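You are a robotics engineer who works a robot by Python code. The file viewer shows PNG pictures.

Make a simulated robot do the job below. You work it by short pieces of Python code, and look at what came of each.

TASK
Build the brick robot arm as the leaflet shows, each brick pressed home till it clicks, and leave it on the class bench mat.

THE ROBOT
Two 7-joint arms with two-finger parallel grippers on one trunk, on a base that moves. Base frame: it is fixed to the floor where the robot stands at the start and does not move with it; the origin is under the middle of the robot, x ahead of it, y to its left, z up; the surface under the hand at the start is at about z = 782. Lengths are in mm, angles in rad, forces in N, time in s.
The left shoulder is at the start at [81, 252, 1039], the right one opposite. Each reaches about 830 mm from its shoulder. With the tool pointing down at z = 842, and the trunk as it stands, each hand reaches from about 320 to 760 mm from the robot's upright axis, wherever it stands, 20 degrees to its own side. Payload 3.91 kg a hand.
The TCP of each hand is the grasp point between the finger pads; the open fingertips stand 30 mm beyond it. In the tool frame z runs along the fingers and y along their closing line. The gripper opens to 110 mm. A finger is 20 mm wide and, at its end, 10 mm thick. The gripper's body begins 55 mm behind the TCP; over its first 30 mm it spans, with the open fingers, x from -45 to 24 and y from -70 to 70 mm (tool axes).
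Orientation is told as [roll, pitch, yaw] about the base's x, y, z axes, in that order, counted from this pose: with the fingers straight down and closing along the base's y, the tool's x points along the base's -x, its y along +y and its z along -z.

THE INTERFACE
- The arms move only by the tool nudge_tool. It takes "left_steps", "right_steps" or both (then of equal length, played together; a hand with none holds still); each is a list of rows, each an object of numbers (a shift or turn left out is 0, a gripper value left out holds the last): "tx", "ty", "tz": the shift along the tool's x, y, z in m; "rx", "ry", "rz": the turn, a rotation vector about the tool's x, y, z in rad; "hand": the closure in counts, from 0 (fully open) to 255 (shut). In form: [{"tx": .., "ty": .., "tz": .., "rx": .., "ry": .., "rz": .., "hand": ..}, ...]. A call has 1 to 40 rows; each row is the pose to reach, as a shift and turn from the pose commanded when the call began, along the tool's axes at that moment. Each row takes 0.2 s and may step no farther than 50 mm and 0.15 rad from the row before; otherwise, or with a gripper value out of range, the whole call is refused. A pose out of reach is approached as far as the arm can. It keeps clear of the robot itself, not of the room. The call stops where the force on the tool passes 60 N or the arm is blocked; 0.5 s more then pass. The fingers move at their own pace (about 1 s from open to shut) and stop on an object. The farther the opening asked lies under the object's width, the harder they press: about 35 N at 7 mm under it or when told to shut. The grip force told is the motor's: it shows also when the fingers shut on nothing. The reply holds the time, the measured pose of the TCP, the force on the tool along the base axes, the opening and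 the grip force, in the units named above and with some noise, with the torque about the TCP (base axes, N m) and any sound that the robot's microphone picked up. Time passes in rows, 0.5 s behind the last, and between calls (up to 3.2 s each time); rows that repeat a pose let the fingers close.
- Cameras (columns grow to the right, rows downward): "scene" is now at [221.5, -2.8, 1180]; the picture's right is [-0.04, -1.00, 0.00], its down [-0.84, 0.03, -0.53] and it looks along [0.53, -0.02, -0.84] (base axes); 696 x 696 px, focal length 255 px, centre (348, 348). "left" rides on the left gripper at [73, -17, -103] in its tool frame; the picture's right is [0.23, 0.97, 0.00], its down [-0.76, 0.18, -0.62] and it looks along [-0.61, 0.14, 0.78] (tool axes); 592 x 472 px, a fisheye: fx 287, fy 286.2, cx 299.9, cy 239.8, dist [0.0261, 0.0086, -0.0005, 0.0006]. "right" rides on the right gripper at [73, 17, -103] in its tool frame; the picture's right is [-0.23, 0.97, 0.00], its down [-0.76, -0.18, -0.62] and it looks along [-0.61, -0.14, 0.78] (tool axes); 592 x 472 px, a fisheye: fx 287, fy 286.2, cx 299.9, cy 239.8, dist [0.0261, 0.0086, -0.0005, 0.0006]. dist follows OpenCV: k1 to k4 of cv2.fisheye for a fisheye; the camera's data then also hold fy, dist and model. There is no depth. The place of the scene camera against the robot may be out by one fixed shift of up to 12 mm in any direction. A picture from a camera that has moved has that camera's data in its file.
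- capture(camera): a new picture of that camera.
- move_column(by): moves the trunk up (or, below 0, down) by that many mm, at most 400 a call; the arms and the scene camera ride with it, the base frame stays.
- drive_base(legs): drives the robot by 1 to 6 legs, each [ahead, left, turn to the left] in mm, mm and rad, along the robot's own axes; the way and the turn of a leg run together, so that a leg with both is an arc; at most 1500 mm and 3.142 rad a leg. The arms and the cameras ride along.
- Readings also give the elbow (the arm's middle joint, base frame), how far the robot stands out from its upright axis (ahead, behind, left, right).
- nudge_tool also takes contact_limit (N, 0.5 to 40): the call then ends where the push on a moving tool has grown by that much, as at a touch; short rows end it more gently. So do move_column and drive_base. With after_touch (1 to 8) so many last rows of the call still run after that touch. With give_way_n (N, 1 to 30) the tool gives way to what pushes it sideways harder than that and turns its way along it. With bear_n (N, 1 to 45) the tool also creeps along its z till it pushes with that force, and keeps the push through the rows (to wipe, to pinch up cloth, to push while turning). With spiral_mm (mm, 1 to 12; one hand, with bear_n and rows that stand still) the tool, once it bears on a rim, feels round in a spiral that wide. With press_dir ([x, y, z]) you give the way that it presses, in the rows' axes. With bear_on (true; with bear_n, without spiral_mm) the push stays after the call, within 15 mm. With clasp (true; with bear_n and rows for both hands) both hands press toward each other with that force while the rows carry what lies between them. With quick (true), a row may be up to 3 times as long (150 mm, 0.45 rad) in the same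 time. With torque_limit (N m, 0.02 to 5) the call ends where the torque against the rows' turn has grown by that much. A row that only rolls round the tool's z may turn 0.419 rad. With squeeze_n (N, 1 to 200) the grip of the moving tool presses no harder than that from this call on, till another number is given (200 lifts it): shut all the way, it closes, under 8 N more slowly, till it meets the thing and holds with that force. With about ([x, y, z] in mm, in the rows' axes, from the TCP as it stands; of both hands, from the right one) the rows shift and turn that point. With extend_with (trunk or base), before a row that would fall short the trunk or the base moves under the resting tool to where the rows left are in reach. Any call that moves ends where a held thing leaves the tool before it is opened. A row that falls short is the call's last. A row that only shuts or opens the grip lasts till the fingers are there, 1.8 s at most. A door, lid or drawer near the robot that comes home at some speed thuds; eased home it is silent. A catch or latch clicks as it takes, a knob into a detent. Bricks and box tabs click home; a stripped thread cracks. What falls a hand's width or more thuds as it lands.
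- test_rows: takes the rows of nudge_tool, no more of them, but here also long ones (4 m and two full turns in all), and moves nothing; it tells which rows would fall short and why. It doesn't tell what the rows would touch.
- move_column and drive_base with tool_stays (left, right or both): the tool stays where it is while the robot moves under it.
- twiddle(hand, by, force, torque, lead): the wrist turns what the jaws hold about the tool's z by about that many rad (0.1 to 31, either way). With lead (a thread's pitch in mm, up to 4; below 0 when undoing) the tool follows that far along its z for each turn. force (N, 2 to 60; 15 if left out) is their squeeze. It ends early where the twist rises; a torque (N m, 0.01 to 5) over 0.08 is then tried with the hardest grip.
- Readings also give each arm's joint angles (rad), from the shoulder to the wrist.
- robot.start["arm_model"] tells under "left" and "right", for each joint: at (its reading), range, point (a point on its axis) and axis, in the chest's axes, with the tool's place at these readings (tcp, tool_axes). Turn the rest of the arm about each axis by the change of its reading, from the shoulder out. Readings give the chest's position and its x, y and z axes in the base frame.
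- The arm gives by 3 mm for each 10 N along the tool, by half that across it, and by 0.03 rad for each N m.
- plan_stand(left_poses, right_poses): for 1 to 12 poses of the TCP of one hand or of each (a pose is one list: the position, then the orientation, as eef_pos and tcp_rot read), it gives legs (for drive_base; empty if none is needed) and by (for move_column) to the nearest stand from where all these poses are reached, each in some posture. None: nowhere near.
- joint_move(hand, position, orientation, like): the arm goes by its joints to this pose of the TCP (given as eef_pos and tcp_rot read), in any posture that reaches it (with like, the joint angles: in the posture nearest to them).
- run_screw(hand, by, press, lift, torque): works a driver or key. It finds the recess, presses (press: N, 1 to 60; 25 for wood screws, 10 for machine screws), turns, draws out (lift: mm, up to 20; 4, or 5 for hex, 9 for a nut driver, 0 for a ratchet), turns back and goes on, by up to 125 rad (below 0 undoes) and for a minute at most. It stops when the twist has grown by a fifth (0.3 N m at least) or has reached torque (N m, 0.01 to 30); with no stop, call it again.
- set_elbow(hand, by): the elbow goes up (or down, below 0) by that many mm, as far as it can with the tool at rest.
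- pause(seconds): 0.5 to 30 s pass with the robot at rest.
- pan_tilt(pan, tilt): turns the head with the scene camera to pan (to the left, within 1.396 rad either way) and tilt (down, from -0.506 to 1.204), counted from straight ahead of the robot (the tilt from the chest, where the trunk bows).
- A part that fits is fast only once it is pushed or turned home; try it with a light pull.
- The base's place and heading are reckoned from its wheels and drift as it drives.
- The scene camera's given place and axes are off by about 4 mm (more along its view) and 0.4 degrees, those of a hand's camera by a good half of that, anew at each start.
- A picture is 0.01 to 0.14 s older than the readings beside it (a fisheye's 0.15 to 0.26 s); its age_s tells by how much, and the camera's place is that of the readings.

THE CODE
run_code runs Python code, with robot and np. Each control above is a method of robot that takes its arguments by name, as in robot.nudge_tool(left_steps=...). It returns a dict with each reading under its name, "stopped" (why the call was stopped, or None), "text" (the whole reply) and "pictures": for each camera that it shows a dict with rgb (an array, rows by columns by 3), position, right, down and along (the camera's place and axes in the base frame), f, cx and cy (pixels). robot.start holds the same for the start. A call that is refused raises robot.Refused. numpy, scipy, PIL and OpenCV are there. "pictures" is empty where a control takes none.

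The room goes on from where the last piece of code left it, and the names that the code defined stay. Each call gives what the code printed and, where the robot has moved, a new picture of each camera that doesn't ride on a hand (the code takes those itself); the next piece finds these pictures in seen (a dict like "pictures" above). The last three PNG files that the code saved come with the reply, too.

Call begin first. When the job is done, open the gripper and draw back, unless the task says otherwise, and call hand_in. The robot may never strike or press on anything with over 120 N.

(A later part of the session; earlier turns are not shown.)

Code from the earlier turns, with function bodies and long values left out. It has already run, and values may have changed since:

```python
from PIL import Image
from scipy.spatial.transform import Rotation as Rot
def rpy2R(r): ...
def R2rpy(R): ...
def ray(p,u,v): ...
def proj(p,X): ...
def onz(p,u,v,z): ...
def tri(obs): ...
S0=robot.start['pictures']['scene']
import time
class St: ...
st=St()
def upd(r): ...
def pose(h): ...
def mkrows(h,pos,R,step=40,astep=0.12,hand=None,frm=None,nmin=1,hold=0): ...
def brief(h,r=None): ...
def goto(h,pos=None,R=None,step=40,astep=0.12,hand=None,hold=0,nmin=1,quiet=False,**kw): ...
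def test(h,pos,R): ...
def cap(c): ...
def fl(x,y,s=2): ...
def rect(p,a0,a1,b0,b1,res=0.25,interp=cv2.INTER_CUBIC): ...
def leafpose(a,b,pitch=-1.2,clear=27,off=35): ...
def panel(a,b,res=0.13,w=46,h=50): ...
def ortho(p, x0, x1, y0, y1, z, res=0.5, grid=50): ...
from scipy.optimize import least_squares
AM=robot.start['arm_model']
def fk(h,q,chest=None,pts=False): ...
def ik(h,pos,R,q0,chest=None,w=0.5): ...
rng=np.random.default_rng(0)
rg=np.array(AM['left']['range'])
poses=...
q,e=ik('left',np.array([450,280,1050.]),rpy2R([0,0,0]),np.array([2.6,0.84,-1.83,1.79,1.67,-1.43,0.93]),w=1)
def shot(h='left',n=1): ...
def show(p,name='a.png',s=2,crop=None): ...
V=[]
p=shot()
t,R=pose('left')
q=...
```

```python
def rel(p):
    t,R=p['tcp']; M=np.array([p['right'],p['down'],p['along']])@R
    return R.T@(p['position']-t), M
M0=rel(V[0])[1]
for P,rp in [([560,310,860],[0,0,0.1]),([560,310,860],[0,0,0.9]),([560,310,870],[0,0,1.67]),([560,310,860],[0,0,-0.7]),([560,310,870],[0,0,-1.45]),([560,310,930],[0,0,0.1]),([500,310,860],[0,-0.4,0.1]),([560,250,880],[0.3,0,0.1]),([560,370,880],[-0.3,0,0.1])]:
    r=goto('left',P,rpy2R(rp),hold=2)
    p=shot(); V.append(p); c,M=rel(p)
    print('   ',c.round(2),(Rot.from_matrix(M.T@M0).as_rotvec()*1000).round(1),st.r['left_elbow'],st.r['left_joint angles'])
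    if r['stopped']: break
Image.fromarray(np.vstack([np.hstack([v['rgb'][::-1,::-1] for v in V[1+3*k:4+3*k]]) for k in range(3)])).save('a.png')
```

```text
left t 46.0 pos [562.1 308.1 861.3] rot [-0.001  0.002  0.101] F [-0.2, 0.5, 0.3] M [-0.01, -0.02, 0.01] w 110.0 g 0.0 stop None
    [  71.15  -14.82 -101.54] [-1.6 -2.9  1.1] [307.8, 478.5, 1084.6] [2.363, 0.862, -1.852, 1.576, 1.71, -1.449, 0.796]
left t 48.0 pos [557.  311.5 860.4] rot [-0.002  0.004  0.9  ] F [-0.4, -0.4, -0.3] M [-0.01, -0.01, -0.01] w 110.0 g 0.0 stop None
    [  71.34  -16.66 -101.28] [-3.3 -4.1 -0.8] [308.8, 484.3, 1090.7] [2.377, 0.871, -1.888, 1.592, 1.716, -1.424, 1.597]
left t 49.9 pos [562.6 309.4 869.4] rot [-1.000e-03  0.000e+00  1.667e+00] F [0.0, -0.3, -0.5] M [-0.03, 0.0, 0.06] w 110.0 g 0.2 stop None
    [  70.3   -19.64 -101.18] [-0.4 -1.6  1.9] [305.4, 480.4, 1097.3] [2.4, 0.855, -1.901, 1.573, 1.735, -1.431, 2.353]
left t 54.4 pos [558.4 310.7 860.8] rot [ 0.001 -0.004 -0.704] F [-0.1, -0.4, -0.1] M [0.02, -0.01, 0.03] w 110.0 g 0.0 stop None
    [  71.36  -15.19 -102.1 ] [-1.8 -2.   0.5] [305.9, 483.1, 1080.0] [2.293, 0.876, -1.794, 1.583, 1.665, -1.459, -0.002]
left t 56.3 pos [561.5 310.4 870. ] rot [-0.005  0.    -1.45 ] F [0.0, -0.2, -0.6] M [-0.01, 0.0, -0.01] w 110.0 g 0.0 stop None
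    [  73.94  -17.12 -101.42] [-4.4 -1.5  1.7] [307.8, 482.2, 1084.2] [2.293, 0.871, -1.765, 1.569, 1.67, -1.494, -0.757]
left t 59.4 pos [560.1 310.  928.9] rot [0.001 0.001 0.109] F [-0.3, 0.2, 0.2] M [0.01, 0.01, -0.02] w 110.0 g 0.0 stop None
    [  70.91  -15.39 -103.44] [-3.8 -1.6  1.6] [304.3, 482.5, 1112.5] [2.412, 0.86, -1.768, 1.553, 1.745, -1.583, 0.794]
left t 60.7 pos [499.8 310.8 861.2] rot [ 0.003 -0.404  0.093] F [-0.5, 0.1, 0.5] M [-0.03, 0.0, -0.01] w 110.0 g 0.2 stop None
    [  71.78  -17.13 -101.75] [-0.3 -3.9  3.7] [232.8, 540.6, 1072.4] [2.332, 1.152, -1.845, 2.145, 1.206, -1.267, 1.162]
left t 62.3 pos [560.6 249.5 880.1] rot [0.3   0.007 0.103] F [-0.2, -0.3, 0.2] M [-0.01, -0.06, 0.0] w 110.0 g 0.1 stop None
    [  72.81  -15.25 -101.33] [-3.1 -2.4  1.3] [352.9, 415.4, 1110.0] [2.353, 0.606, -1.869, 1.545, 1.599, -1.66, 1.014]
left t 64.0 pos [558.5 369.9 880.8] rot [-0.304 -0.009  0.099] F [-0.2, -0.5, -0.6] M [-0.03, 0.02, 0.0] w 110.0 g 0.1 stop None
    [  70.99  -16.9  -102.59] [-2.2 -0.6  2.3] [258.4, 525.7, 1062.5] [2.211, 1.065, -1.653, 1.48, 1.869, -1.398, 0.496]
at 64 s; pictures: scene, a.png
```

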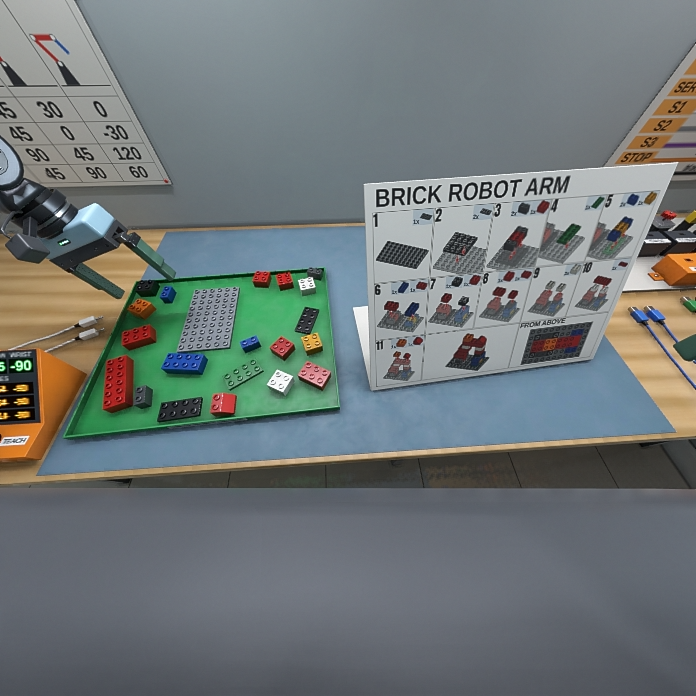

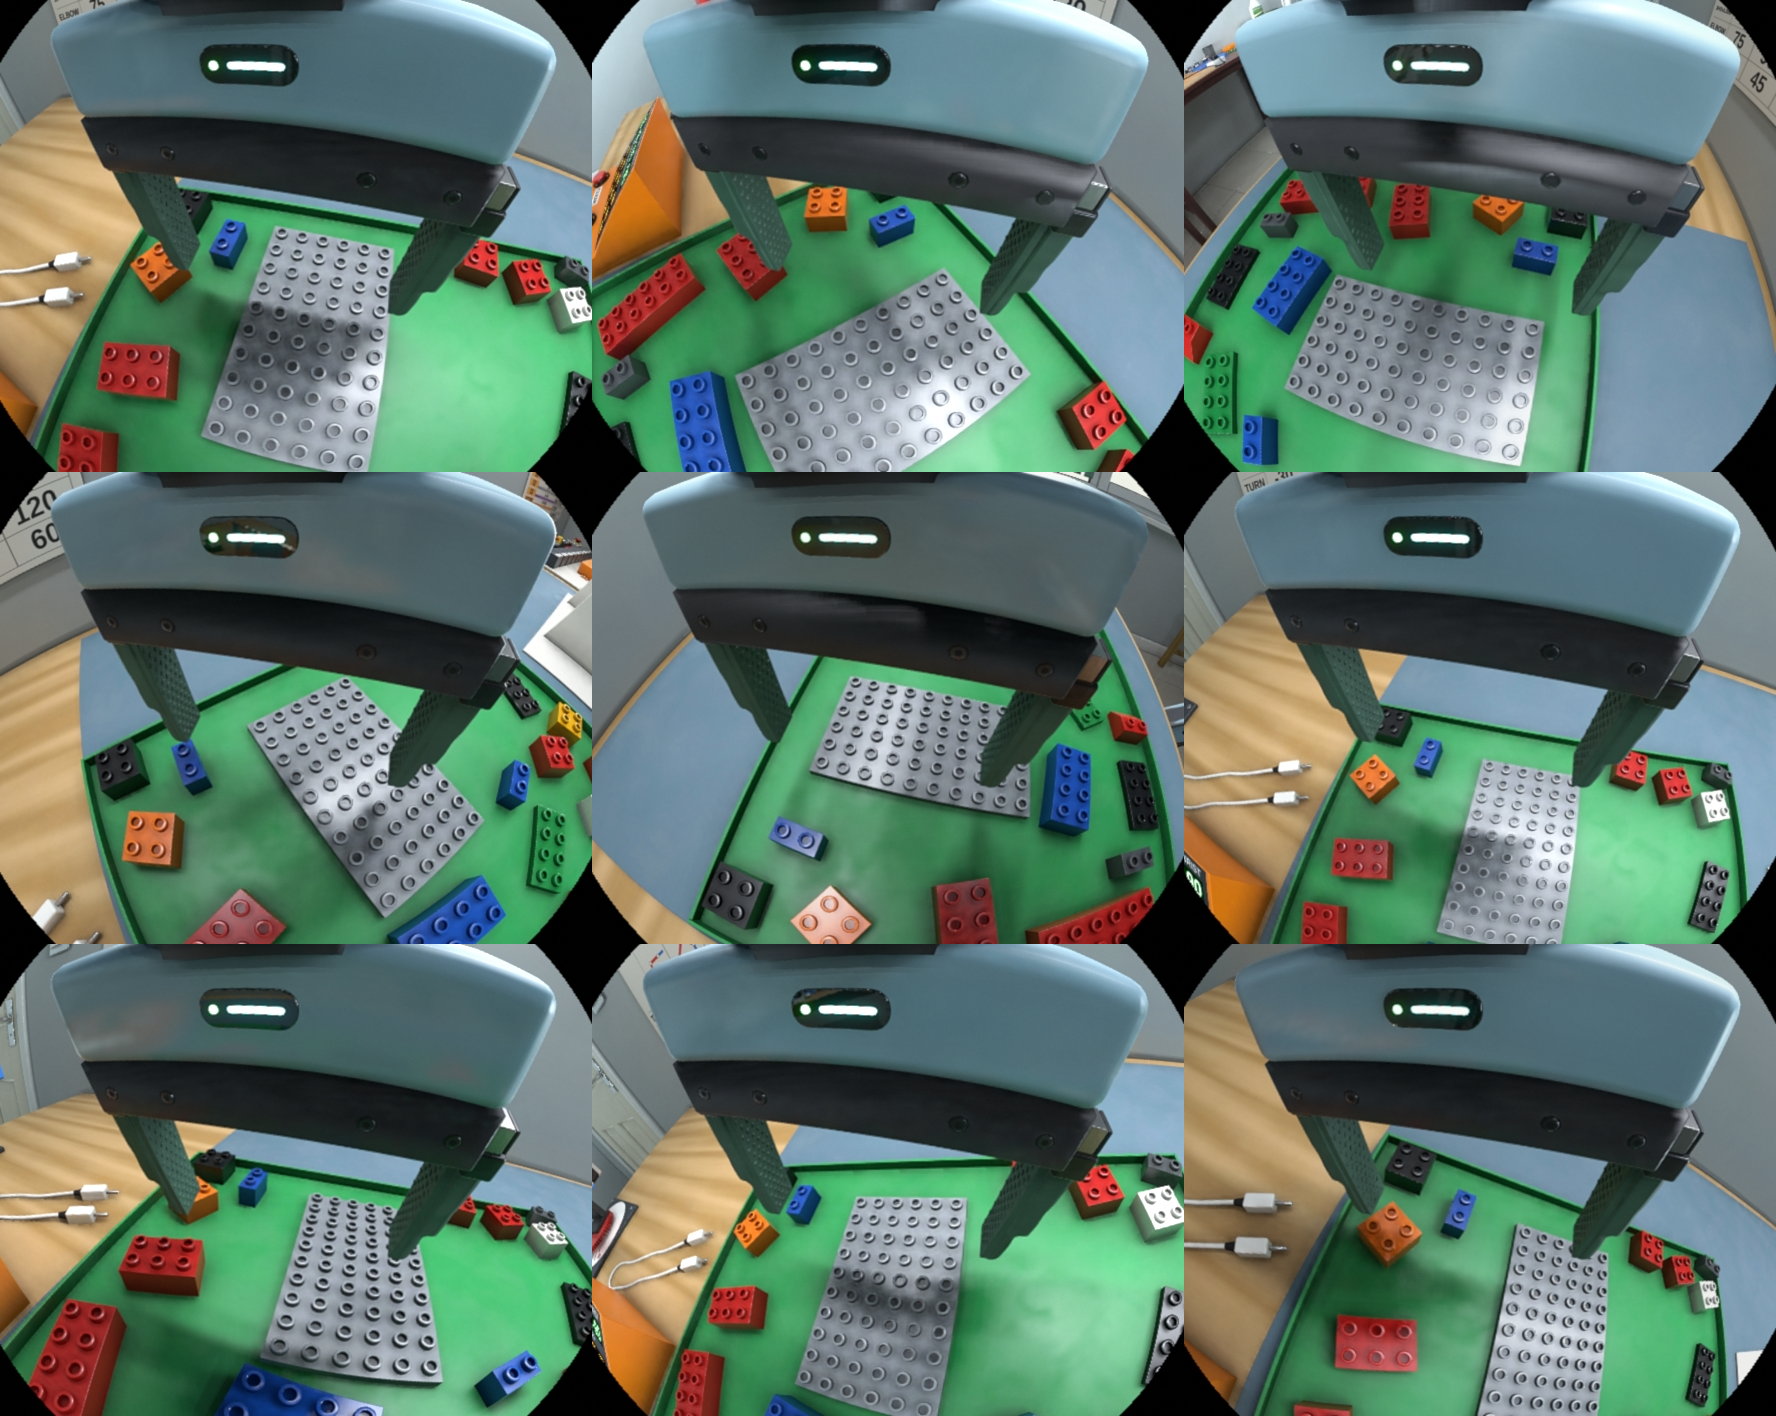

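```python
show(V[7],'a.png',s=6,crop=(80,270,300,450))
show(V[2],'b.png',s=6,crop=(110,170,350,340))
print(st.r['text'])
```

```text
clock: 64.0
left_eef_pos: [558.5, 369.9, 880.8]
left_tcp_rot: [-0.304, -0.009, 0.099]
left_contact_force: [-0.2, -0.5, -0.6]
left_mean force: [-0.22, 0.44, -0.01]
left_moment: [-0.03, 0.02, 0.0]
left_width: 110.0
left_gripper_force: 0.1
left_joint angles: [2.211, 1.065, -1.653, 1.48, 1.869, -1.398, 0.496]
left_elbow: [258.4, 525.7, 1062.5]
right_eef_pos: [338.8, -424.3, 998.5]
right_tcp_rot: [0.001, -0.001, -0.004]
right_contact_force: [-0.3, 0.0, -0.1]
right_mean force: [-0.61, 0.21, -0.06]
right_moment: [-0.01, -0.03, 0.0]
right_width: 110.1
right_gripper_force: 0.0
right_joint angles: [2.063, 1.522, -1.025, 2.185, -1.29, 1.95, -2.431]
right_elbow: [101.0, -585.9, 1066.2]
left joints allow a turn about the tool's z of: [3.491, -2.443]
trunk travel left (down, up): [-314.0, 200.0]
robot x, y, heading: [-10.0, 1.0, -0.008]
stands out: [610.0, 313.0, 593.0, 652.0]
chest position: [50.4, -1.7, 1064.9]
chest axes: [[0.8417, -0.0076, -0.54], [0.0092, 1.0, 0.0002], [0.5399, -0.0051, 0.8417]]
head pan, tilt: [0.0, 0.998]
at 64 s; pictures: a.png, b.png
```

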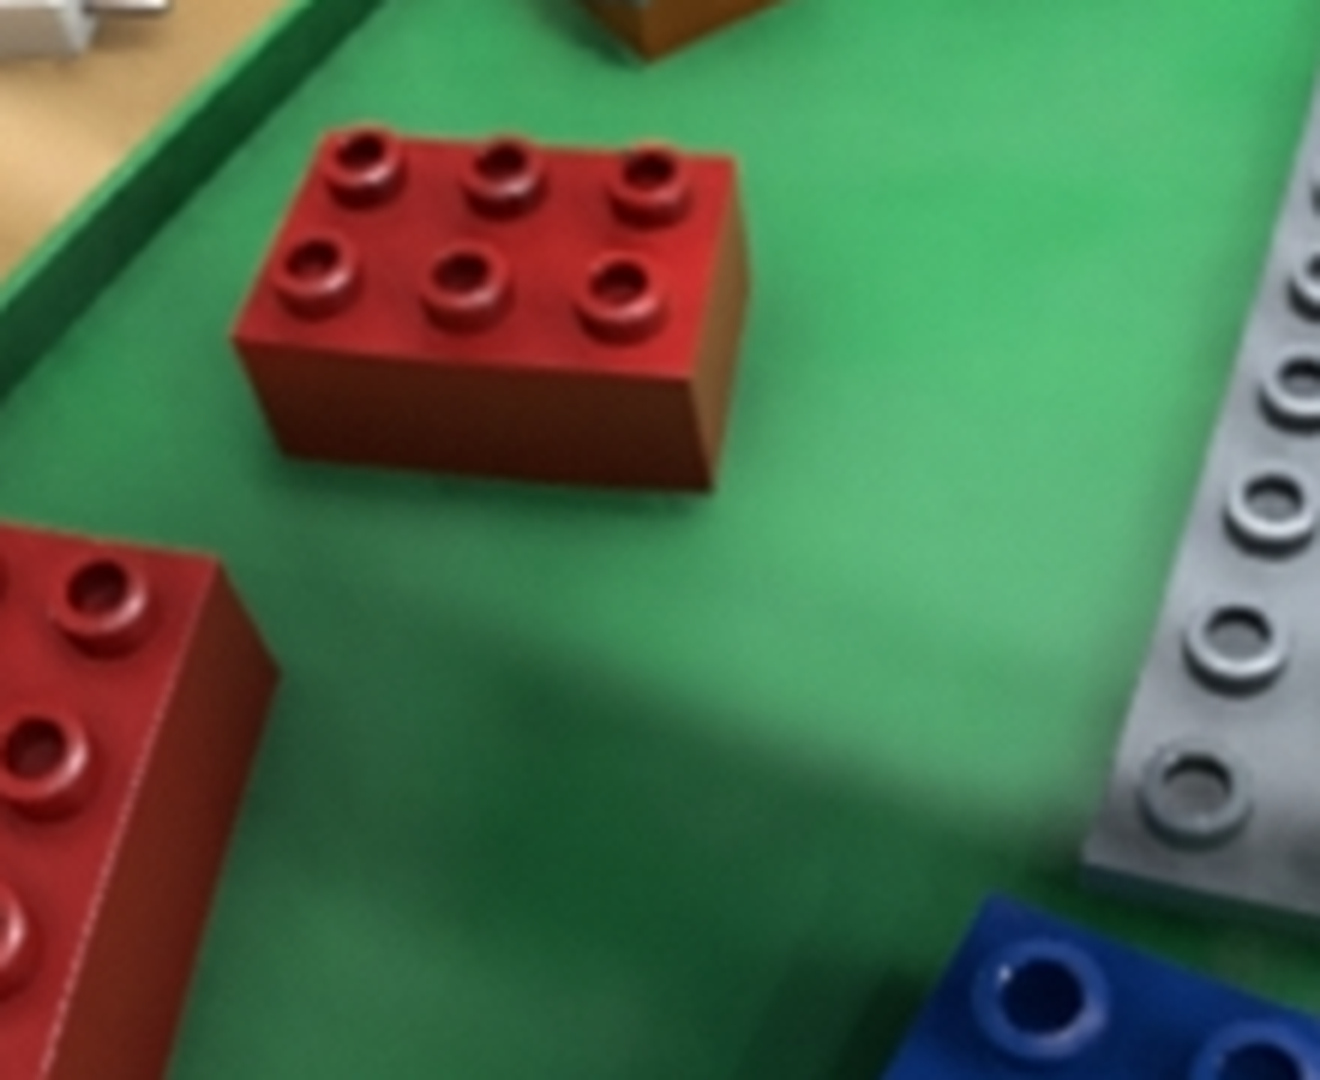

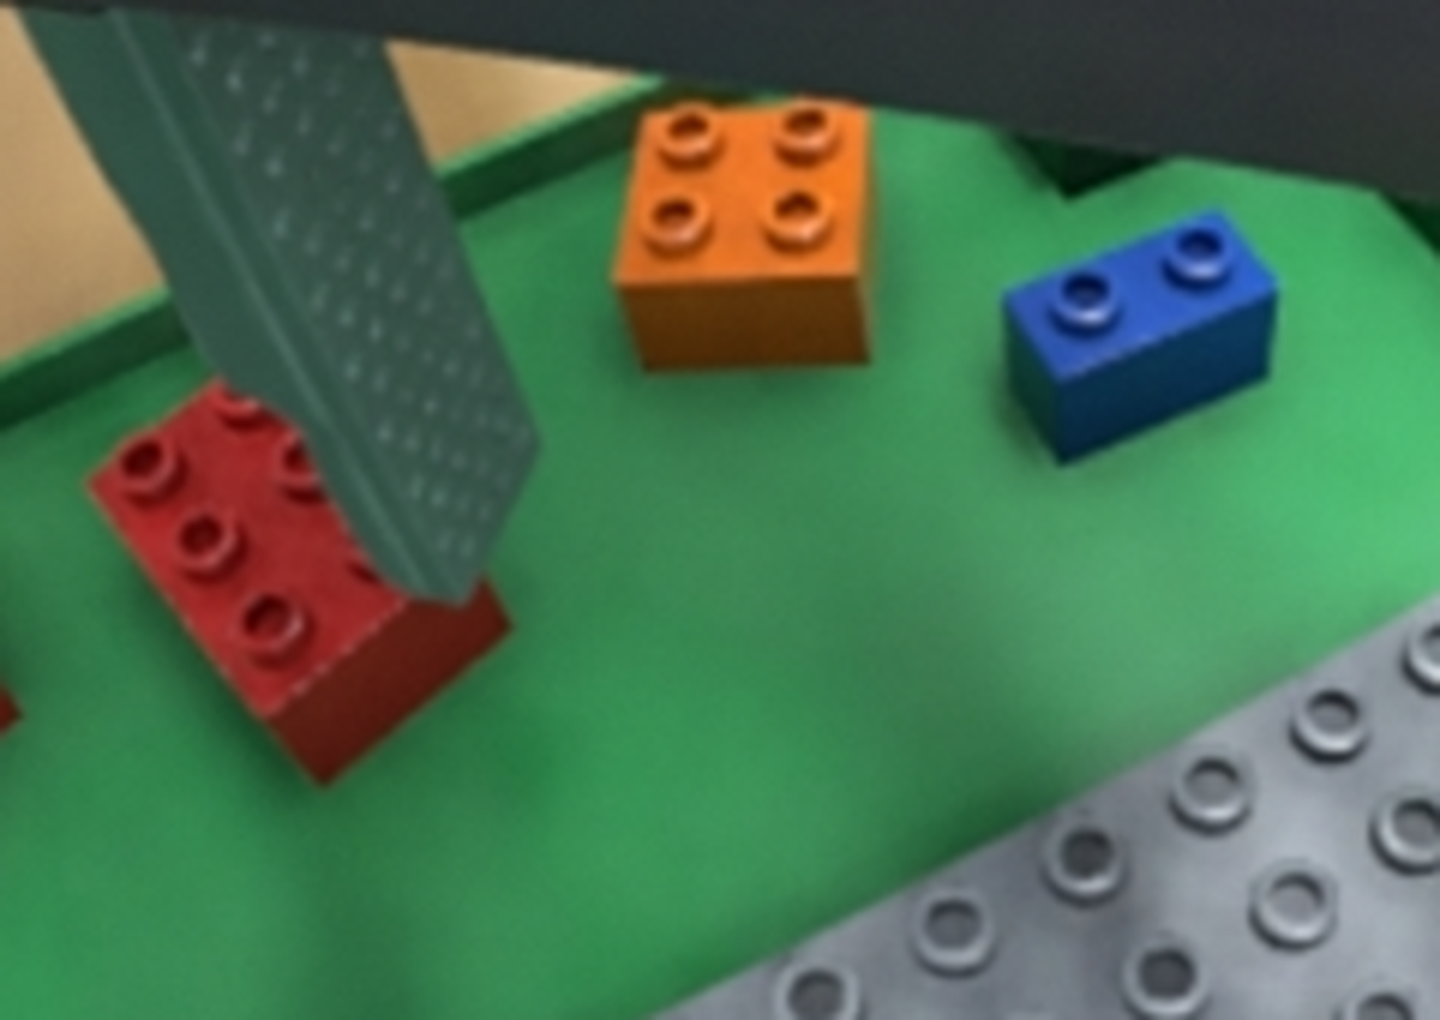

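```python
src='''
import numpy as np, cv2
from scipy.spatial.transform import Rotation as Rot
from scipy.optimize import minimize
from scipy.ndimage import map_coordinates
G=dict(P=16.0,gap=0.2,ro=4.7,ri=3.1,sh=3.5,HB=19.2,HP=6.4,lip=3.4)
def Rz(a): return np.array([[np.cos(a),-np.sin(a),0],[np.sin(a),np.cos(a),0],[0,0,1.]])
class B:
    def __init__(s,nx,ny,kind='b',t=(0,0,0),R=None,name=''):
        s.nx,s.ny,s.kind,s.name=nx,ny,kind,name; s.t=np.array(t,float); s.R=np.eye(3) if R is None else np.array(R,float)
    @property
    def h(s): return G['HP'] if s.kind=='p' else G['HB']
    @property
    def half(s): return np.array([s.nx*G['P']/2-G['gap'],s.ny*G['P']/2-G['gap']])
    @property
    def yaw(s): return float(np.arctan2(s.R[1,0],s.R[0,0]))
    def moved(s,R,t): return B(s.nx,s.ny,s.kind,R@s.t+t,R@s.R,s.name)
    def copy(s): return B(s.nx,s.ny,s.kind,s.t,s.R,s.name)
    def box(s,studs=False):
        h=s.h+(G['sh'] if studs else 0)
        return (s.R,s.t+s.R[:,2]*h/2,np.r_[s.half,h/2])
    def studs(s):
        return np.array([[(i-(s.nx-1)/2)*G['P'],(j-(s.ny-1)/2)*G['P']] for i in range(1 if s.kind=='s' else s.nx) for j in range(s.ny)])
    def feats(s,cam,ds=1.0,ws=1.0,we=1.0,wb=0.7):
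        c=s.R.T@(cam-s.t); a,b=s.half; h=s.h; X=[];T=[];W=[]
        def seg(p,q,w):
            if w<=0: return
            p=np.array(p,float);q=np.array(q,float);L=np.linalg.norm(q-p);n=max(2,int(L/ds))
            u=(np.arange(n)+.5)/n; X.append(p+u[:,None]*(q-p)); T.append(np.tile((q-p)/L,(n,1))); W.append(np.full(n,w))
        C=[(a,-b),(a,b),(-a,b),(-a,-b)]; vis=[c[0]>a+4,c[1]>b+4,c[0]<-a-4,c[1]<-b-4]
        if s.kind=='s':
            l=G['lip']
            seg((0,-b,h),(0,b,h),we);seg((-a,-b,h),(-a,b,h),we)
            sv=(c[0]*(h-l)+(c[2]-h)*a)>0
            if sv: seg((a,-b,l),(a,b,l),we)
            for k,y in ((1,b),(3,-b)):
                seg((-a,y,h),(0,y,h),we)
                if sv or vis[k]: seg((0,y,h),(a,y,l),we)
        for k in range(4):
            p,q=C[k],C[(k+1)%4]
            if s.kind!='s': seg((*p,h),(*q,h),we)
            if vis[k]: seg((*p,0),(*q,0),wb)
            if vis[k] or vis[k-1]: seg((*p,0),(*p,G['lip'] if (s.kind=='s' and p[0]>0) else h),we)
        if ws>0:
          for x,y in s.studs():
            az=np.arctan2(c[1]-y,c[0]-x)
            for r,z,a0,w in ((G['ri'],h+G['sh'],np.pi,1.0),(G['ro'],h+G['sh'],np.pi,0.5),(G['ro'],h,1.3,0.5)):
                n=max(6,int(2*a0*r/ds)); th=az+((np.arange(n)+.5)/n*2-1)*a0
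                X.append(np.c_[x+r*np.cos(th),y+r*np.sin(th),np.full(n,z)]); T.append(np.c_[-np.sin(th),np.cos(th),np.zeros(n)]); W.append(np.full(n,w*ws))
        X=np.vstack(X)@s.R.T+s.t; T=np.vstack(T)@s.R.T
        return X,T,np.concatenate(W)
def hidden(X,cam,boxes,eps=0.6):
    m=np.zeros(len(X),bool)
    for R,c,hf in boxes:
        o=(X-c)@R; d=(cam-X)@R; L=np.linalg.norm(d,axis=1); d=d/L[:,None]
        d=np.where(np.abs(d)<1e-9,1e-9,d)
        t1=(-hf-o)/d; t2=(hf-o)/d
        tn=np.minimum(t1,t2).max(1); tf=np.maximum(t1,t2).min(1)
        m|=(tf>np.maximum(tn,0)+eps)&(tn<L)
    return m
def grads(p,sig):
    key=('g',sig)
    if key not in p:
        f=np.sqrt(p['rgb'].astype(np.float32)+8)*16
        f=cv2.resize(f,None,fx=2,fy=2,interpolation=cv2.INTER_CUBIC)
        f=cv2.GaussianBlur(f,(0,0),2*sig)
        p[key]=(cv2.Sobel(f,cv2.CV_32F,1,0)/4,cv2.Sobel(f,cv2.CV_32F,0,1)/4)
    return p[key]
def samp(im,uv):
    x=np.clip(uv[:,0]*2+.5,0,im.shape[1]-1.001); y=np.clip(uv[:,1]*2+.5,0,im.shape[0]-1.001)
    i=x.astype(int); j=y.astype(int); a=(x-i)[:,None]; b=(y-j)[:,None]
    return (im[j,i]*(1-a)+im[j,i+1]*a)*(1-b)+(im[j+1,i]*(1-a)+im[j+1,i+1]*a)*b
'''
open('bv.py','w').write(src); exec(src)
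MC=np.array([71.5,-16.3,-101.7]); MM=M0.copy()   # camera in tool frame (provisional)
def toolofcam(p):
    Mw=np.array([p['right'],p['down'],p['along']]); R=Mw.T@MM
    return p['position']-R@MC,R
def gripboxes(p,m=1.5):
    t,R=toolofcam(p); w=p['w']/2
    bx=[(R,t+R@np.array([-10,0,-105.]),np.array([36+m,75,50+m]))]
    for s in (-1,1):
        bx.append((R,t+R@np.array([0,s*(w+5),-12.5]),np.array([10+m,5+m,42.5+m])))
        bx.append((R,t+R@np.array([0,s*(w+10),-25]),np.array([10+m,10+m,32+m])))
    return bx
def prep(p,bs,occ=(),ds=1.0,grip=True,**kw):
    cam=np.array(p['position']); out=[]
    gb=gripboxes(p) if (grip and 'w' in p) else []
    for b in bs:
        X,T,W=b.feats(cam,ds,**kw)
        m=hidden(X,cam,gb+[o.box() for o in bs if o is not b]+[o.box(True) if isinstance(o,B) else o for o in occ])
        uv=proj(p,X); H,Wd=p['rgb'].shape[:2]
        m|=(uv[:,0]<4)|(uv[:,1]<4)|(uv[:,0]>Wd-5)|(uv[:,1]>H-5)
        if p.get('model')=='fisheye': m|=np.hypot(uv[:,0]-p['cx'],uv[:,1]-p['cy'])>318
        out.append((X[~m],T[~m],W[~m]))
    return tuple(np.concatenate([o[k] for o in out]) for k in range(3))
def score(p,F,R=None,t=None,sig=0.6,g0=12):
    X,T,W=F
    if len(X)==0: return 0.
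    if R is not None: X=X@R.T+t; T=T@R.T
    uv=proj(p,X); d=proj(p,X+0.2*T)-uv; d/=np.linalg.norm(d,axis=1,keepdims=True)+1e-9
    gx,gy=grads(p,sig); a=samp(gx,uv); b=samp(gy,uv)
    gn=np.sqrt(((-a*d[:,1:2]+b*d[:,0:1])**2).mean(1)); gt=np.sqrt(((a*d[:,0:1]+b*d[:,1:2])**2).mean(1))
    g=np.maximum(gn-0.5*gt,0)
    return float((W*g/(g+g0/(0.4+sig))).sum())
def delta(x,c,L):
    R=Rot.from_rotvec(np.array(x[3:])/L).as_matrix(); return R,c-R@c+np.array(x[:3])
def fit(ps,bs,occ=(),dof=(0,1,5),search=0,ysearch=0,sigs=(1.2,0.6),ds=1.0,axes=None,ret=False,**kw):
    """fits the rigid group bs to the pictures ps; returns moved copies"""
    if isinstance(ps,dict): ps=[ps]
    single=isinstance(bs,B); bs=[bs] if single else list(bs)
    A=np.eye(3) if axes is None else axes
    def full(y):
        x=np.zeros(6); x[list(dof)]=y; return np.r_[A@x[:3],A@x[3:]]
    def centre():
        c=np.mean([b.t+b.R[:,2]*b.h for b in bs],0); L=max(12,max(np.linalg.norm(b.half) for b in bs)*0.6); return c,L
    if search:
        c,L=centre(); Fs=[prep(p,bs,occ,2.0,**kw) for p in ps]; best=(-1,None)
        g=np.arange(-search,search+.01,1.0)
        for a in (np.arange(-ysearch,ysearch+1e-6,1.0/L) if ysearch else [0]):
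            for x in g:
                for y in g:
                    v=np.r_[A@np.array([x,y,0]),A@np.array([0,0,a*L])]; R,t=delta(v,c,L)
                    s=sum(score(p,F,R,t,1.0) for p,F in zip(ps,Fs))
                    if s>best[0]: best=(s,(R,t))
        bs=[b.moved(*best[1]) for b in bs]
    for sig in sigs:
        c,L=centre(); Fs=[prep(p,bs,occ,ds,**kw) for p in ps]; n=len(dof)
        f=lambda y:-sum(score(p,F,*delta(full(y),c,L),sig) for p,F in zip(ps,Fs))
        s=minimize(f,np.zeros(n),method='Nelder-Mead',options=dict(initial_simplex=np.vstack([np.zeros(n),np.eye(n)*sig*0.6])-sig*0.6/(n+1),xatol=0.01,fatol=0.01,maxfev=900))
        R,t=delta(full(s.x),c,L); bs=[b.moved(R,t) for b in bs]
    st.q=-s.fun/max(1e-9,sum(F[2].sum() for F in Fs)); st.n=sum(len(F[0]) for F in Fs)
    return bs[0] if single else bs
def overlay(p,groups,occ=(),s=4,pad=25,cols=((255,255,0),(255,0,255),(0,255,255)),crop=None,gain=1.0):
    if isinstance(groups,B): groups=[[groups]]
    uvs=[]
    for k,g in enumerate(groups):
        oc=list(occ)+[b for j,gg in enumerate(groups) if j!=k for b in gg]
        uvs.append(proj(p,prep(p,g,oc,1.5)[0]))
    al=np.vstack(uvs); H,W=p['rgb'].shape[:2]
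    x0,y0=np.maximum(al.min(0)-pad,0).astype(int); x1,y1=np.minimum(al.max(0)+pad,[W,H]).astype(int)
    if crop: x0,y0,x1,y1=crop
    im=p['rgb'][y0:y1,x0:x1]
    if gain!=1: im=(255*(im/255.)**(1/gain)).astype(np.uint8)
    im=cv2.resize(im,None,fx=s,fy=s,interpolation=cv2.INTER_CUBIC)
    for k,uv in enumerate(uvs):
        for u,v in uv: cv2.circle(im,(int(round(((u-x0+.5)*s-.5)*8)),int(round(((v-y0+.5)*s-.5)*8))),8,cols[k%len(cols)],-1,cv2.LINE_AA,3)
    return im[::-1,::-1] if p.get('model')=='fisheye' else im
def tile(ims,name,ncol=3):
    h=max(i.shape[0] for i in ims); w=max(i.shape[1] for i in ims); nr=(len(ims)+ncol-1)//ncol
    o=np.zeros((nr*h,min(ncol,len(ims))*w,3),np.uint8)
    for k,i in enumerate(ims): o[k//ncol*h:k//ncol*h+i.shape[0],k%ncol*w:k%ncol*w+i.shape[1]]=i
    Image.fromarray(o).save(name)
cs=[tri([(V[0],*fl(*a)),(V[7],*fl(b[0]-0,b[1]-944,1))]) for a,b in [((543,408),(307,1194)),((747,427),(409,1208)),((724,796),(442,1382)),((475,764),(260,1358))]]
print(np.round(cs,1)); cs=np.array(cs)
c=cs.mean(0); d=(cs[0]+cs[1]-cs[2]-cs[3])/2; print(np.linalg.norm(d),np.linalg.norm(cs[0]-cs[1]))
b0=B(10,6,'p',c-[0,0,6.4],Rz(np.arctan2(d[1],d[0])))
t0=time.time(); b1=fit(V[0],b0,search=4); b1=fit(V[0],b1,dof=range(6),ds=2); print(b1.t,b1.yaw,st.q,time.time()-t0)
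tile([overlay(V[0],b1,s=5)],'a.png')
```

```text
[[626.  337.1 783.6]
 [629.4 241.1 790.7]
 [468.6 228.  793.5]
 [464.  321.7 776.6]]
162.04704388300323 96.34709545348335
[551.56050162 278.02751757 783.1855754 ] 0.08621246017340306 0.3050855083452301 4.6976399421691895
at 64 s; pictures: a.png
```

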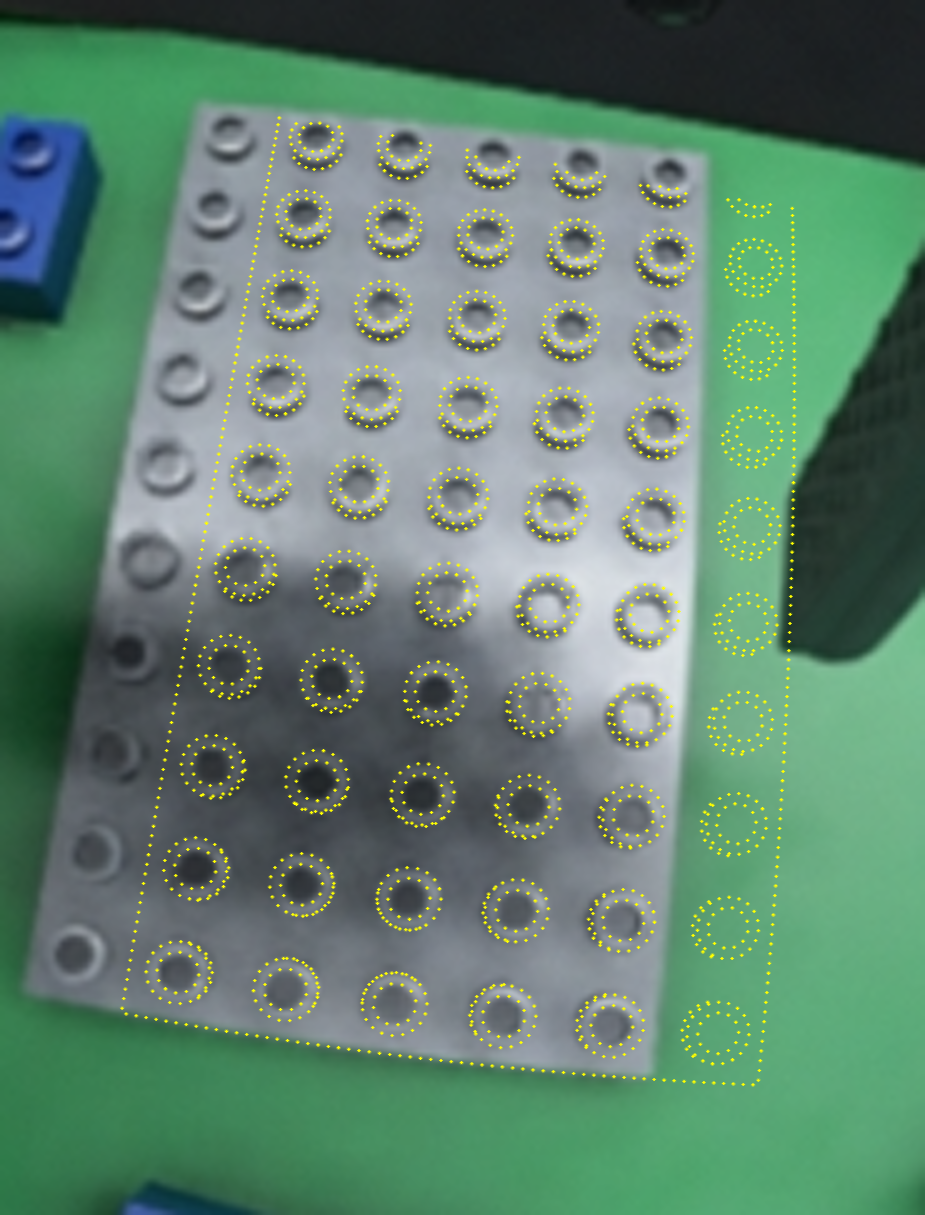

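```python
b2=b1.copy(); b2.t=b2.t+b2.R[:,1]*16
b2=fit(V[0],b2,dof=range(6),ds=2); print(b2.t,st.q)
b2.R=Rz(b2.yaw)
FB=[]
for p in V:
    b=fit(p,b2,search=5,ds=2,sigs=(1.2,)); b=fit(p,b,dof=range(6),ds=2); FB.append(b)
    print(b.t.round(2),(Rot.from_matrix(b.R).as_euler('xyz')*1000).round(1),round(st.q,3),st.n)
tile([overlay(p,b,s=2) for p,b in zip(V[1:],FB[1:])],'a.png')
```

```text
[550.22343243 293.91223262 783.10385986] 0.409195933777907
[550.22 293.91 783.1 ] [ 1.4  6.6 86.1] 0.409 1903
[551.52 291.26 780.84] [-1.2 -3.5 85.5] 0.49 1967
[548.25 300.34 781.62] [ -5.6  -2.2 104.8] 0.239 2026
[550.41 298.25 781.38] [ -0.2  -7.  101.3] 0.226 2009
[553.71 298.59 781.73] [-2.8 -4.1 96. ] 0.266 1973
[552.99 298.26 782.34] [45.6  0.4 96.1] 0.241 1939
[551.86 300.7  781.56] [  3.5  21.8 107.7] 0.207 1992
[553.82 299.89 782.43] [  3.2  -4.7 100.2] 0.294 2045
[552.84 287.45 783.48] [ -2.6  -3.9 100. ] 0.294 2077
[552.11 297.78 782.08] [ 6.1  0.8 98.9] 0.275 2017
at 64 s; pictures: a.png
```

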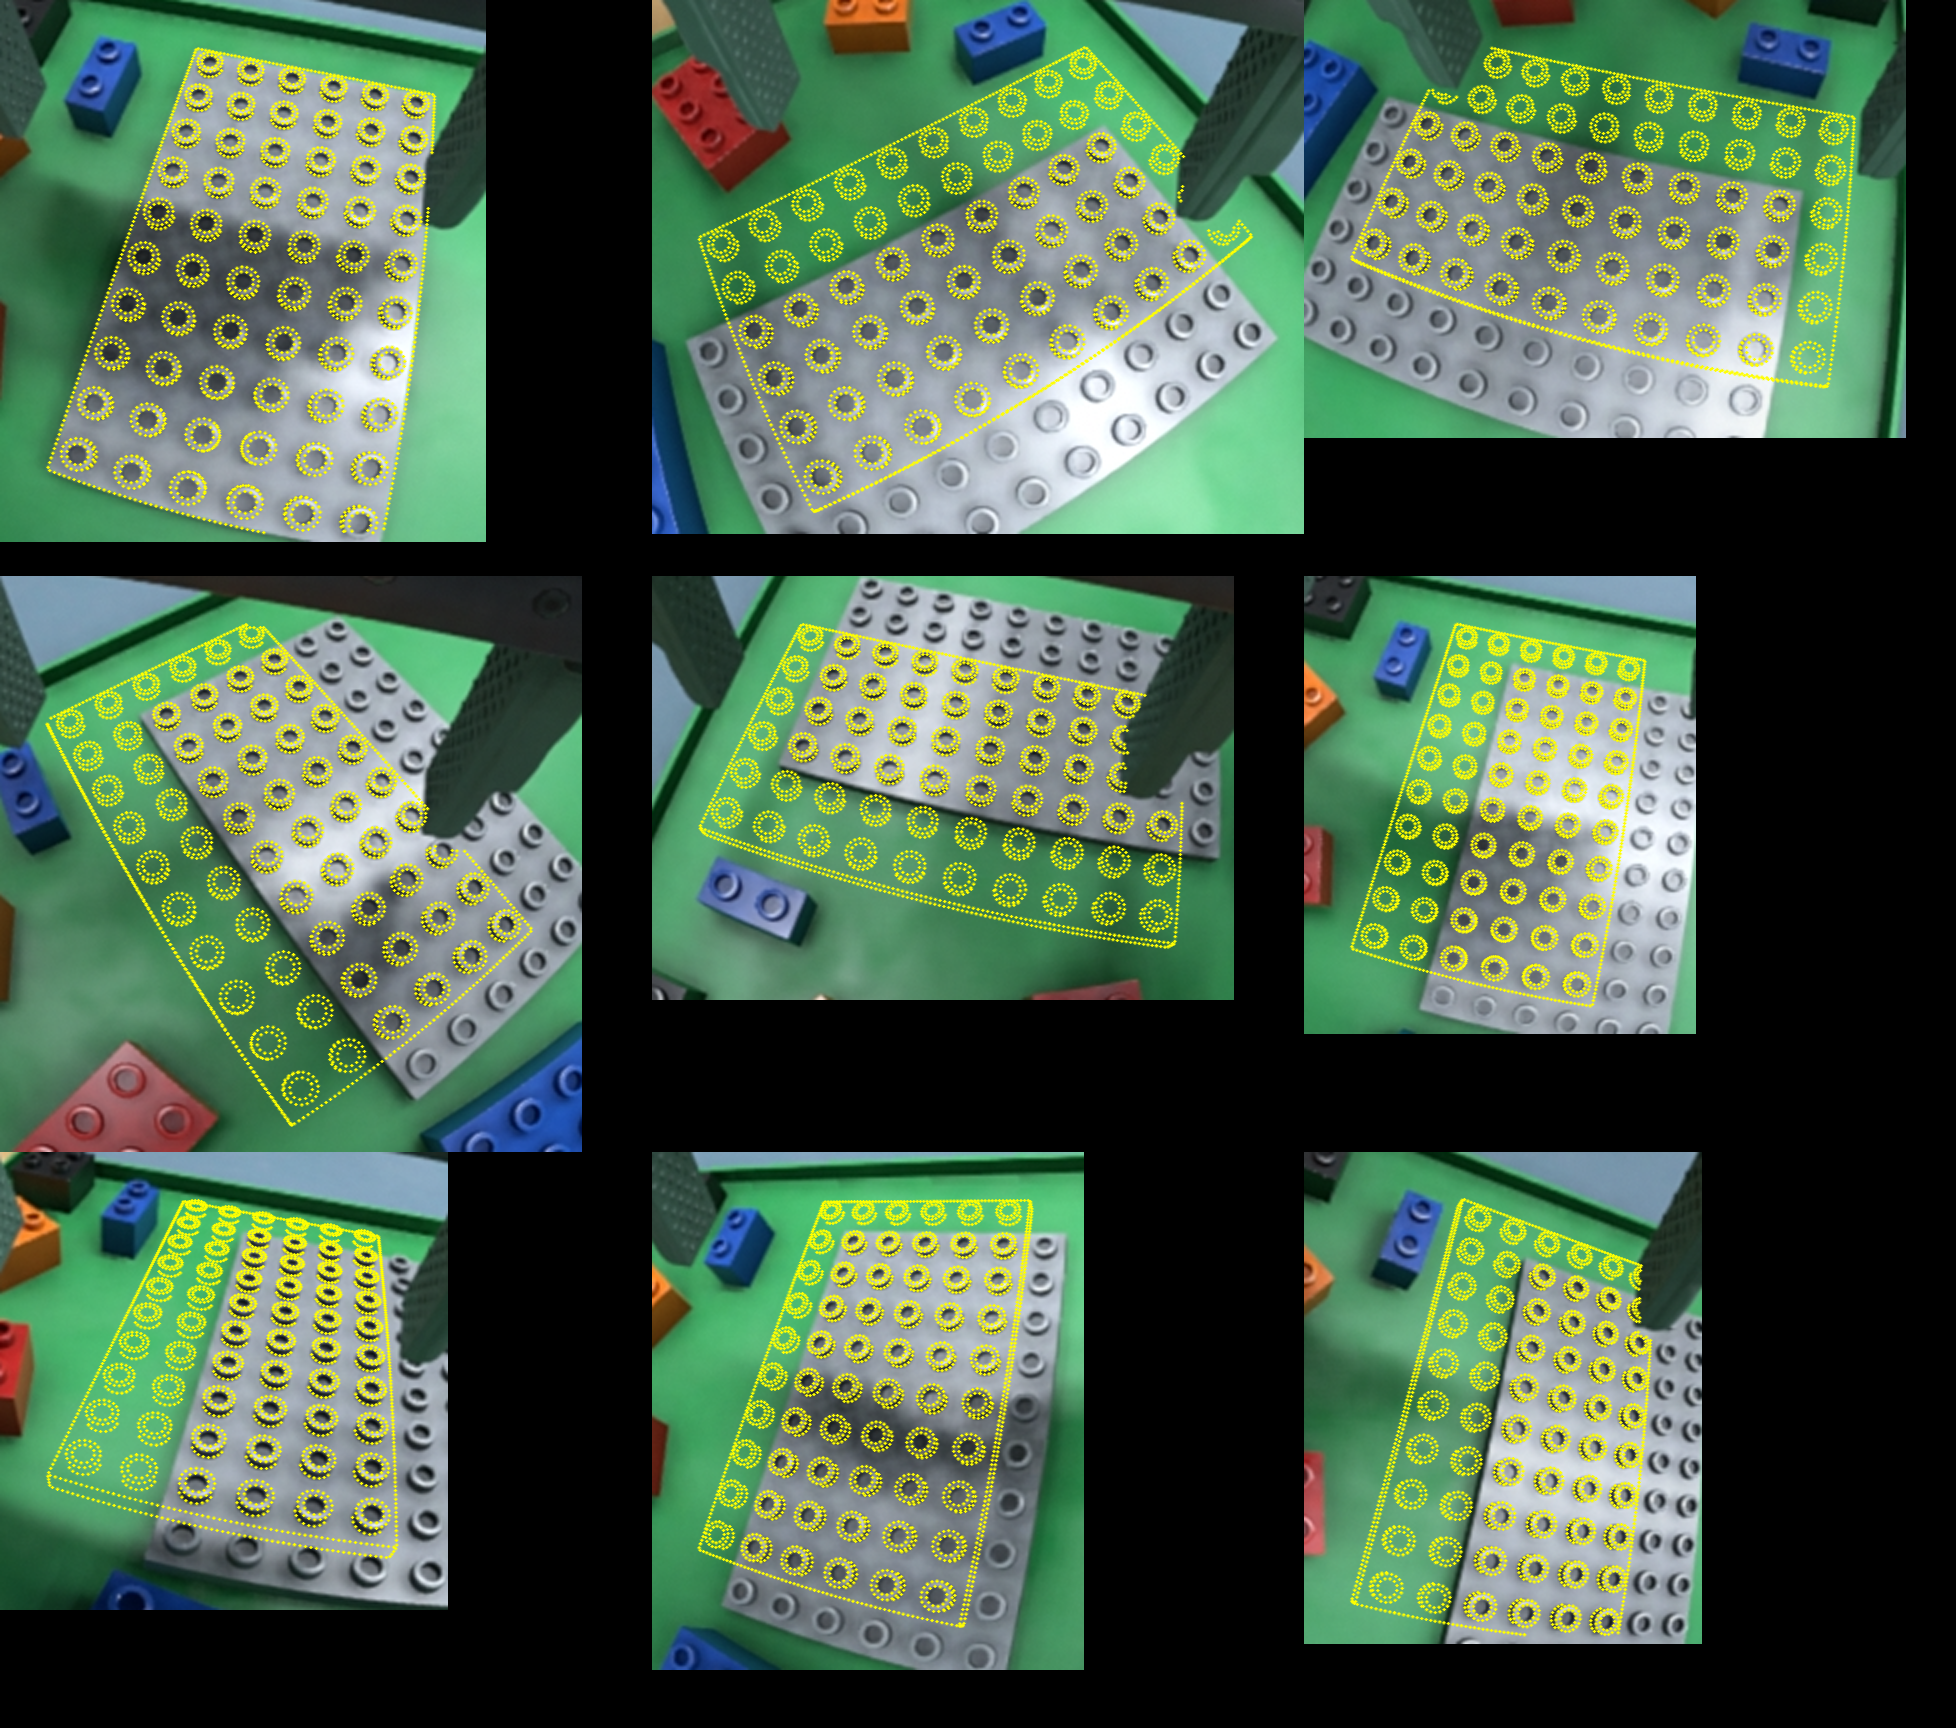

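```python
S3=seen['scene']
b3=FB[3].copy(); b3.R=Rz(0.099); b3.t=np.array([552,298.5,782.])-b3.R@np.array([16,32,0])
for k in range(2,10):
    p=V[k]
    b=fit(p,b3,search=3,ds=2,sigs=(1.2,)); b=fit(p,b,dof=range(6),ds=2); FB[k]=b
    print(b.t.round(2),(Rot.from_matrix(b.R).as_euler('xyz')*1000).round(1),round(st.q,3),st.n)
tile([ortho(S,280,720,-20,520,800,0.7) for S in (S0,S3)],'a.png')
```

```text
[535.73 266.89 781.56] [ -0.8   1.7 105.7] 0.471 1801
[537.57 264.9  780.86] [  2.3  -0.3 102.6] 0.464 1992
[540.99 264.9  781.36] [-5.5 -5.8 96.7] 0.518 1867
[540.32 264.28 781.  ] [17.8 -1.  98.1] 0.503 1786
[539.26 267.38 782.69] [ 28.4  17.6 106.7] 0.414 1874
[541.35 266.52 780.99] [-2.1 -9.2 98.1] 0.507 1837
[538.54 270.03 783.29] [ -1.4  -4.3 100. ] 0.495 2034
[539.33 264.42 782.13] [-0.   1.  98.9] 0.544 1750
at 64 s; pictures: a.png
```

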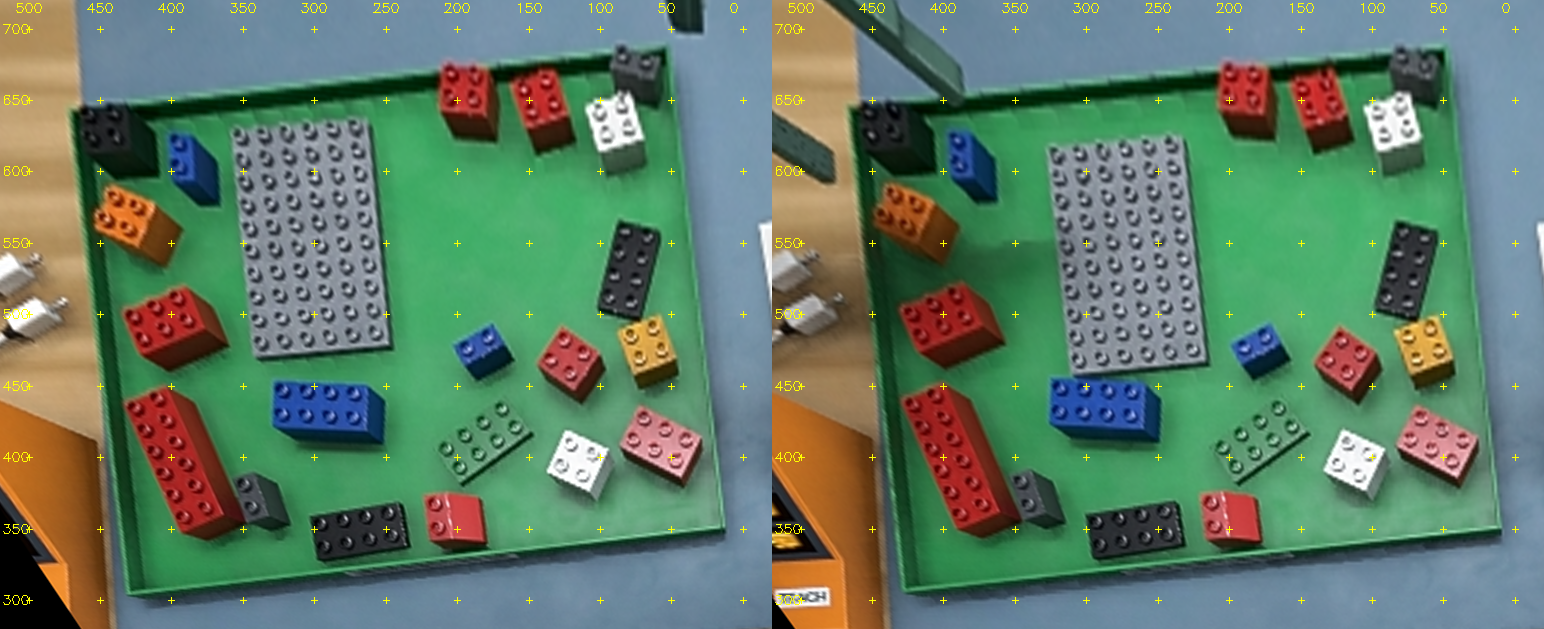

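```python
def fit(ps,bs,occ=(),dof=(0,1,5),search=0,ysearch=0,sigs=(1.2,0.6),ds=1.0,axes=None,sstep=1.0,**kw):
    if isinstance(ps,dict): ps=[ps]
    single=isinstance(bs,B); bs=[bs] if single else list(bs)
    A=np.eye(3) if axes is None else axes; dof=list(dof); n=len(dof)
    def full(y):
        x=np.zeros(6); x[dof]=y; return np.r_[A@x[:3],A@x[3:]]
    def centre():
        c=np.mean([b.t+b.R[:,2]*b.h for b in bs],0); L=max(12,max(np.linalg.norm(b.half) for b in bs)*0.6); return c,L
    if search:
        c,L=centre(); Fs=[prep(p,bs,occ,2.5,**kw) for p in ps]; best=(-1,None)
        g=np.arange(-search,search+.01,sstep)
        na=int(ysearch*L/sstep)
        for a in np.arange(-na,na+1)*sstep:
            for x in g:
                for y in g:
                    v=np.r_[A@np.array([x,y,0]),A@np.array([0,0,a])]; R,t=delta(v,c,L)
                    s=sum(score(p,F,R,t,1.0) for p,F in zip(ps,Fs))
                    if s>best[0]: best=(s,(R,t))
        bs=[b.moved(*best[1]) for b in bs]
    for sig in sigs:
        c,L=centre(); Fs=[prep(p,bs,occ,ds,**kw) for p in ps]
        Hs=np.zeros((n,n)); sw=1e-9
        for p,(X,T,W) in zip(ps,Fs):
            if len(X)==0: continue
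            uv=proj(p,X); d=proj(p,X+0.2*T)-uv; d/=np.linalg.norm(d,axis=1,keepdims=True)+1e-9; J=[]
            for k in range(n):
                R,t=delta(full(np.eye(n)[k]*0.1),c,L); e=(proj(p,X@R.T+t)-uv)/0.1
                J.append(-e[:,0]*d[:,1]+e[:,1]*d[:,0])
            J=np.array(J); Hs+=(J*W)@J.T; sw+=W.sum()
        ev,U=np.linalg.eigh(Hs/sw+1e-4*np.eye(n)); Wh=U/np.sqrt(ev)
        f=lambda y:-sum(score(p,F,*delta(full(Wh@y),c,L),sig) for p,F in zip(ps,Fs))/sw
        y=np.zeros(n); f0=f(y); hstep=0.25*sig+0.05
        for it in range(25):
            fp=np.array([f(y+hstep*e) for e in np.eye(n)]); fm=np.array([f(y-hstep*e) for e in np.eye(n)])
            g=(fp-fm)/(2*hstep); cv=(fp+fm-2*f0)/hstep**2; cv=np.maximum(cv,max(0.5*np.mean(np.abs(cv)),1e-4))
            s=-g/cv; ns=np.linalg.norm(s)
            if ns>0.7*sig: s*=0.7*sig/ns
            ok=False
            for k in (1,0.4):
                f1=f(y+k*s)
                if f1<f0: y=y+k*s; f0=f1; ok=True; break
            if not ok or ns<0.004: break
        R,t=delta(full(Wh@y),c,L); bs=[b.moved(R,t) for b in bs]
    st.q=-f0; st.n=sum(len(F[0]) for F in Fs)
    return bs[0] if single else bs
def refit():
    for k,p in enumerate(V):
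        b=FB[k].copy(); b.R=Rz(b.yaw); b=fit(p,b,dof=range(6),ds=1.5,sigs=(1.8,1.0,0.6)); FB[k]=b
        print(b.t.round(2),(Rot.from_matrix(b.R).as_euler('xyz')*1000).round(1),round(st.q,3),st.n)
t0=time.time(); refit(); print(time.time()-t0)
def tot():
    s=0
    for p,b in zip(V,FB):
        F=prep(p,[b],ds=1.5); s+=score(p,F)/F[2].sum()
    return s/len(V)
for key,vals in dict(ro=np.arange(4.3,5.2,0.1),ri=np.arange(2.5,3.5,0.1),gap=np.arange(-0.2,0.7,0.1)).items():
    o=G[key]; sc=[]
    for v in vals: G[key]=v; sc.append(tot())
    G[key]=float(vals[np.argmax(sc)]); print(key,G[key],np.round(sc,3))
```

```text
[550.25 293.91 782.95] [-0.6  7.1 86.2] 0.407 2561
[551.47 291.25 780.9 ] [-0.4 -2.7 85.5] 0.492 2636
[535.7  266.9  781.55] [ -1.    0.3 105.2] 0.471 2418
[537.51 264.95 780.75] [  1.    0.5 103.5] 0.463 2678
[541.01 264.89 781.31] [-5.6 -5.8 97.2] 0.518 2504
[540.24 264.   780.58] [11.9 -1.7 99.4] 0.502 2398
[539.29 267.33 782.68] [ 22.6  14.9 106.9] 0.413 2515
[541.22 266.47 782.12] [  3.1  -6.7 100.2] 0.553 2467
[538.54 270.04 783.28] [ -1.8  -3.6 100.4] 0.494 2737
[539.5  263.97 780.27] [  2.4 -13.  107.7] 0.513 2349
12.204413175582886
ro 4.499999999999999 [0.482 0.484 0.486 0.484 0.483 0.477 0.472 0.466 0.456 0.45 ]
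ri 2.9000000000000004 [0.474 0.481 0.487 0.489 0.491 0.49  0.486 0.481 0.471 0.458]
gap 0.3 [0.485 0.487 0.489 0.49  0.491 0.492 0.491 0.49  0.487]
at 64 s; pictures: none, as the robot has not moved
```

```python
G.update(ro=4.55,ri=2.9,gap=0.2)
for shh in (2.0,2.5,3.0,3.5,4.0,4.5):
    G['sh']=shh; qs=[]
    for k in (1,4,5,7,8,9):
        b=FB[k].copy(); b.R=Rz(0.1 if k>1 else 0.086); b.t[2]-=shh-3.5; b=fit(V[k],b,dof=range(6),ds=1.5,sigs=(1.0,0.6,0.6)); qs.append(st.q)
    print(shh,np.round(qs,3),np.mean(qs))
G['sh']=3.5
tile([overlay(V[k],FB[k],s=5,pad=8) for k in (7,9)],'a.png')
```

```text
2.0 [0.494 0.498 0.482 0.493 0.486 0.49 ] 0.4904927891348229
2.5 [0.488 0.502 0.488 0.536 0.482 0.517] 0.5020261547539723
3.0 [0.501 0.517 0.514 0.554 0.493 0.542] 0.5203045204373767
3.5 [0.506 0.526 0.528 0.564 0.504 0.557] 0.5307938238267015
4.0 [0.509 0.532 0.536 0.566 0.511 0.565] 0.5362308192535107
4.5 [0.511 0.536 0.538 0.56  0.513 0.567] 0.537419151922158
at 64 s; pictures: a.png
```

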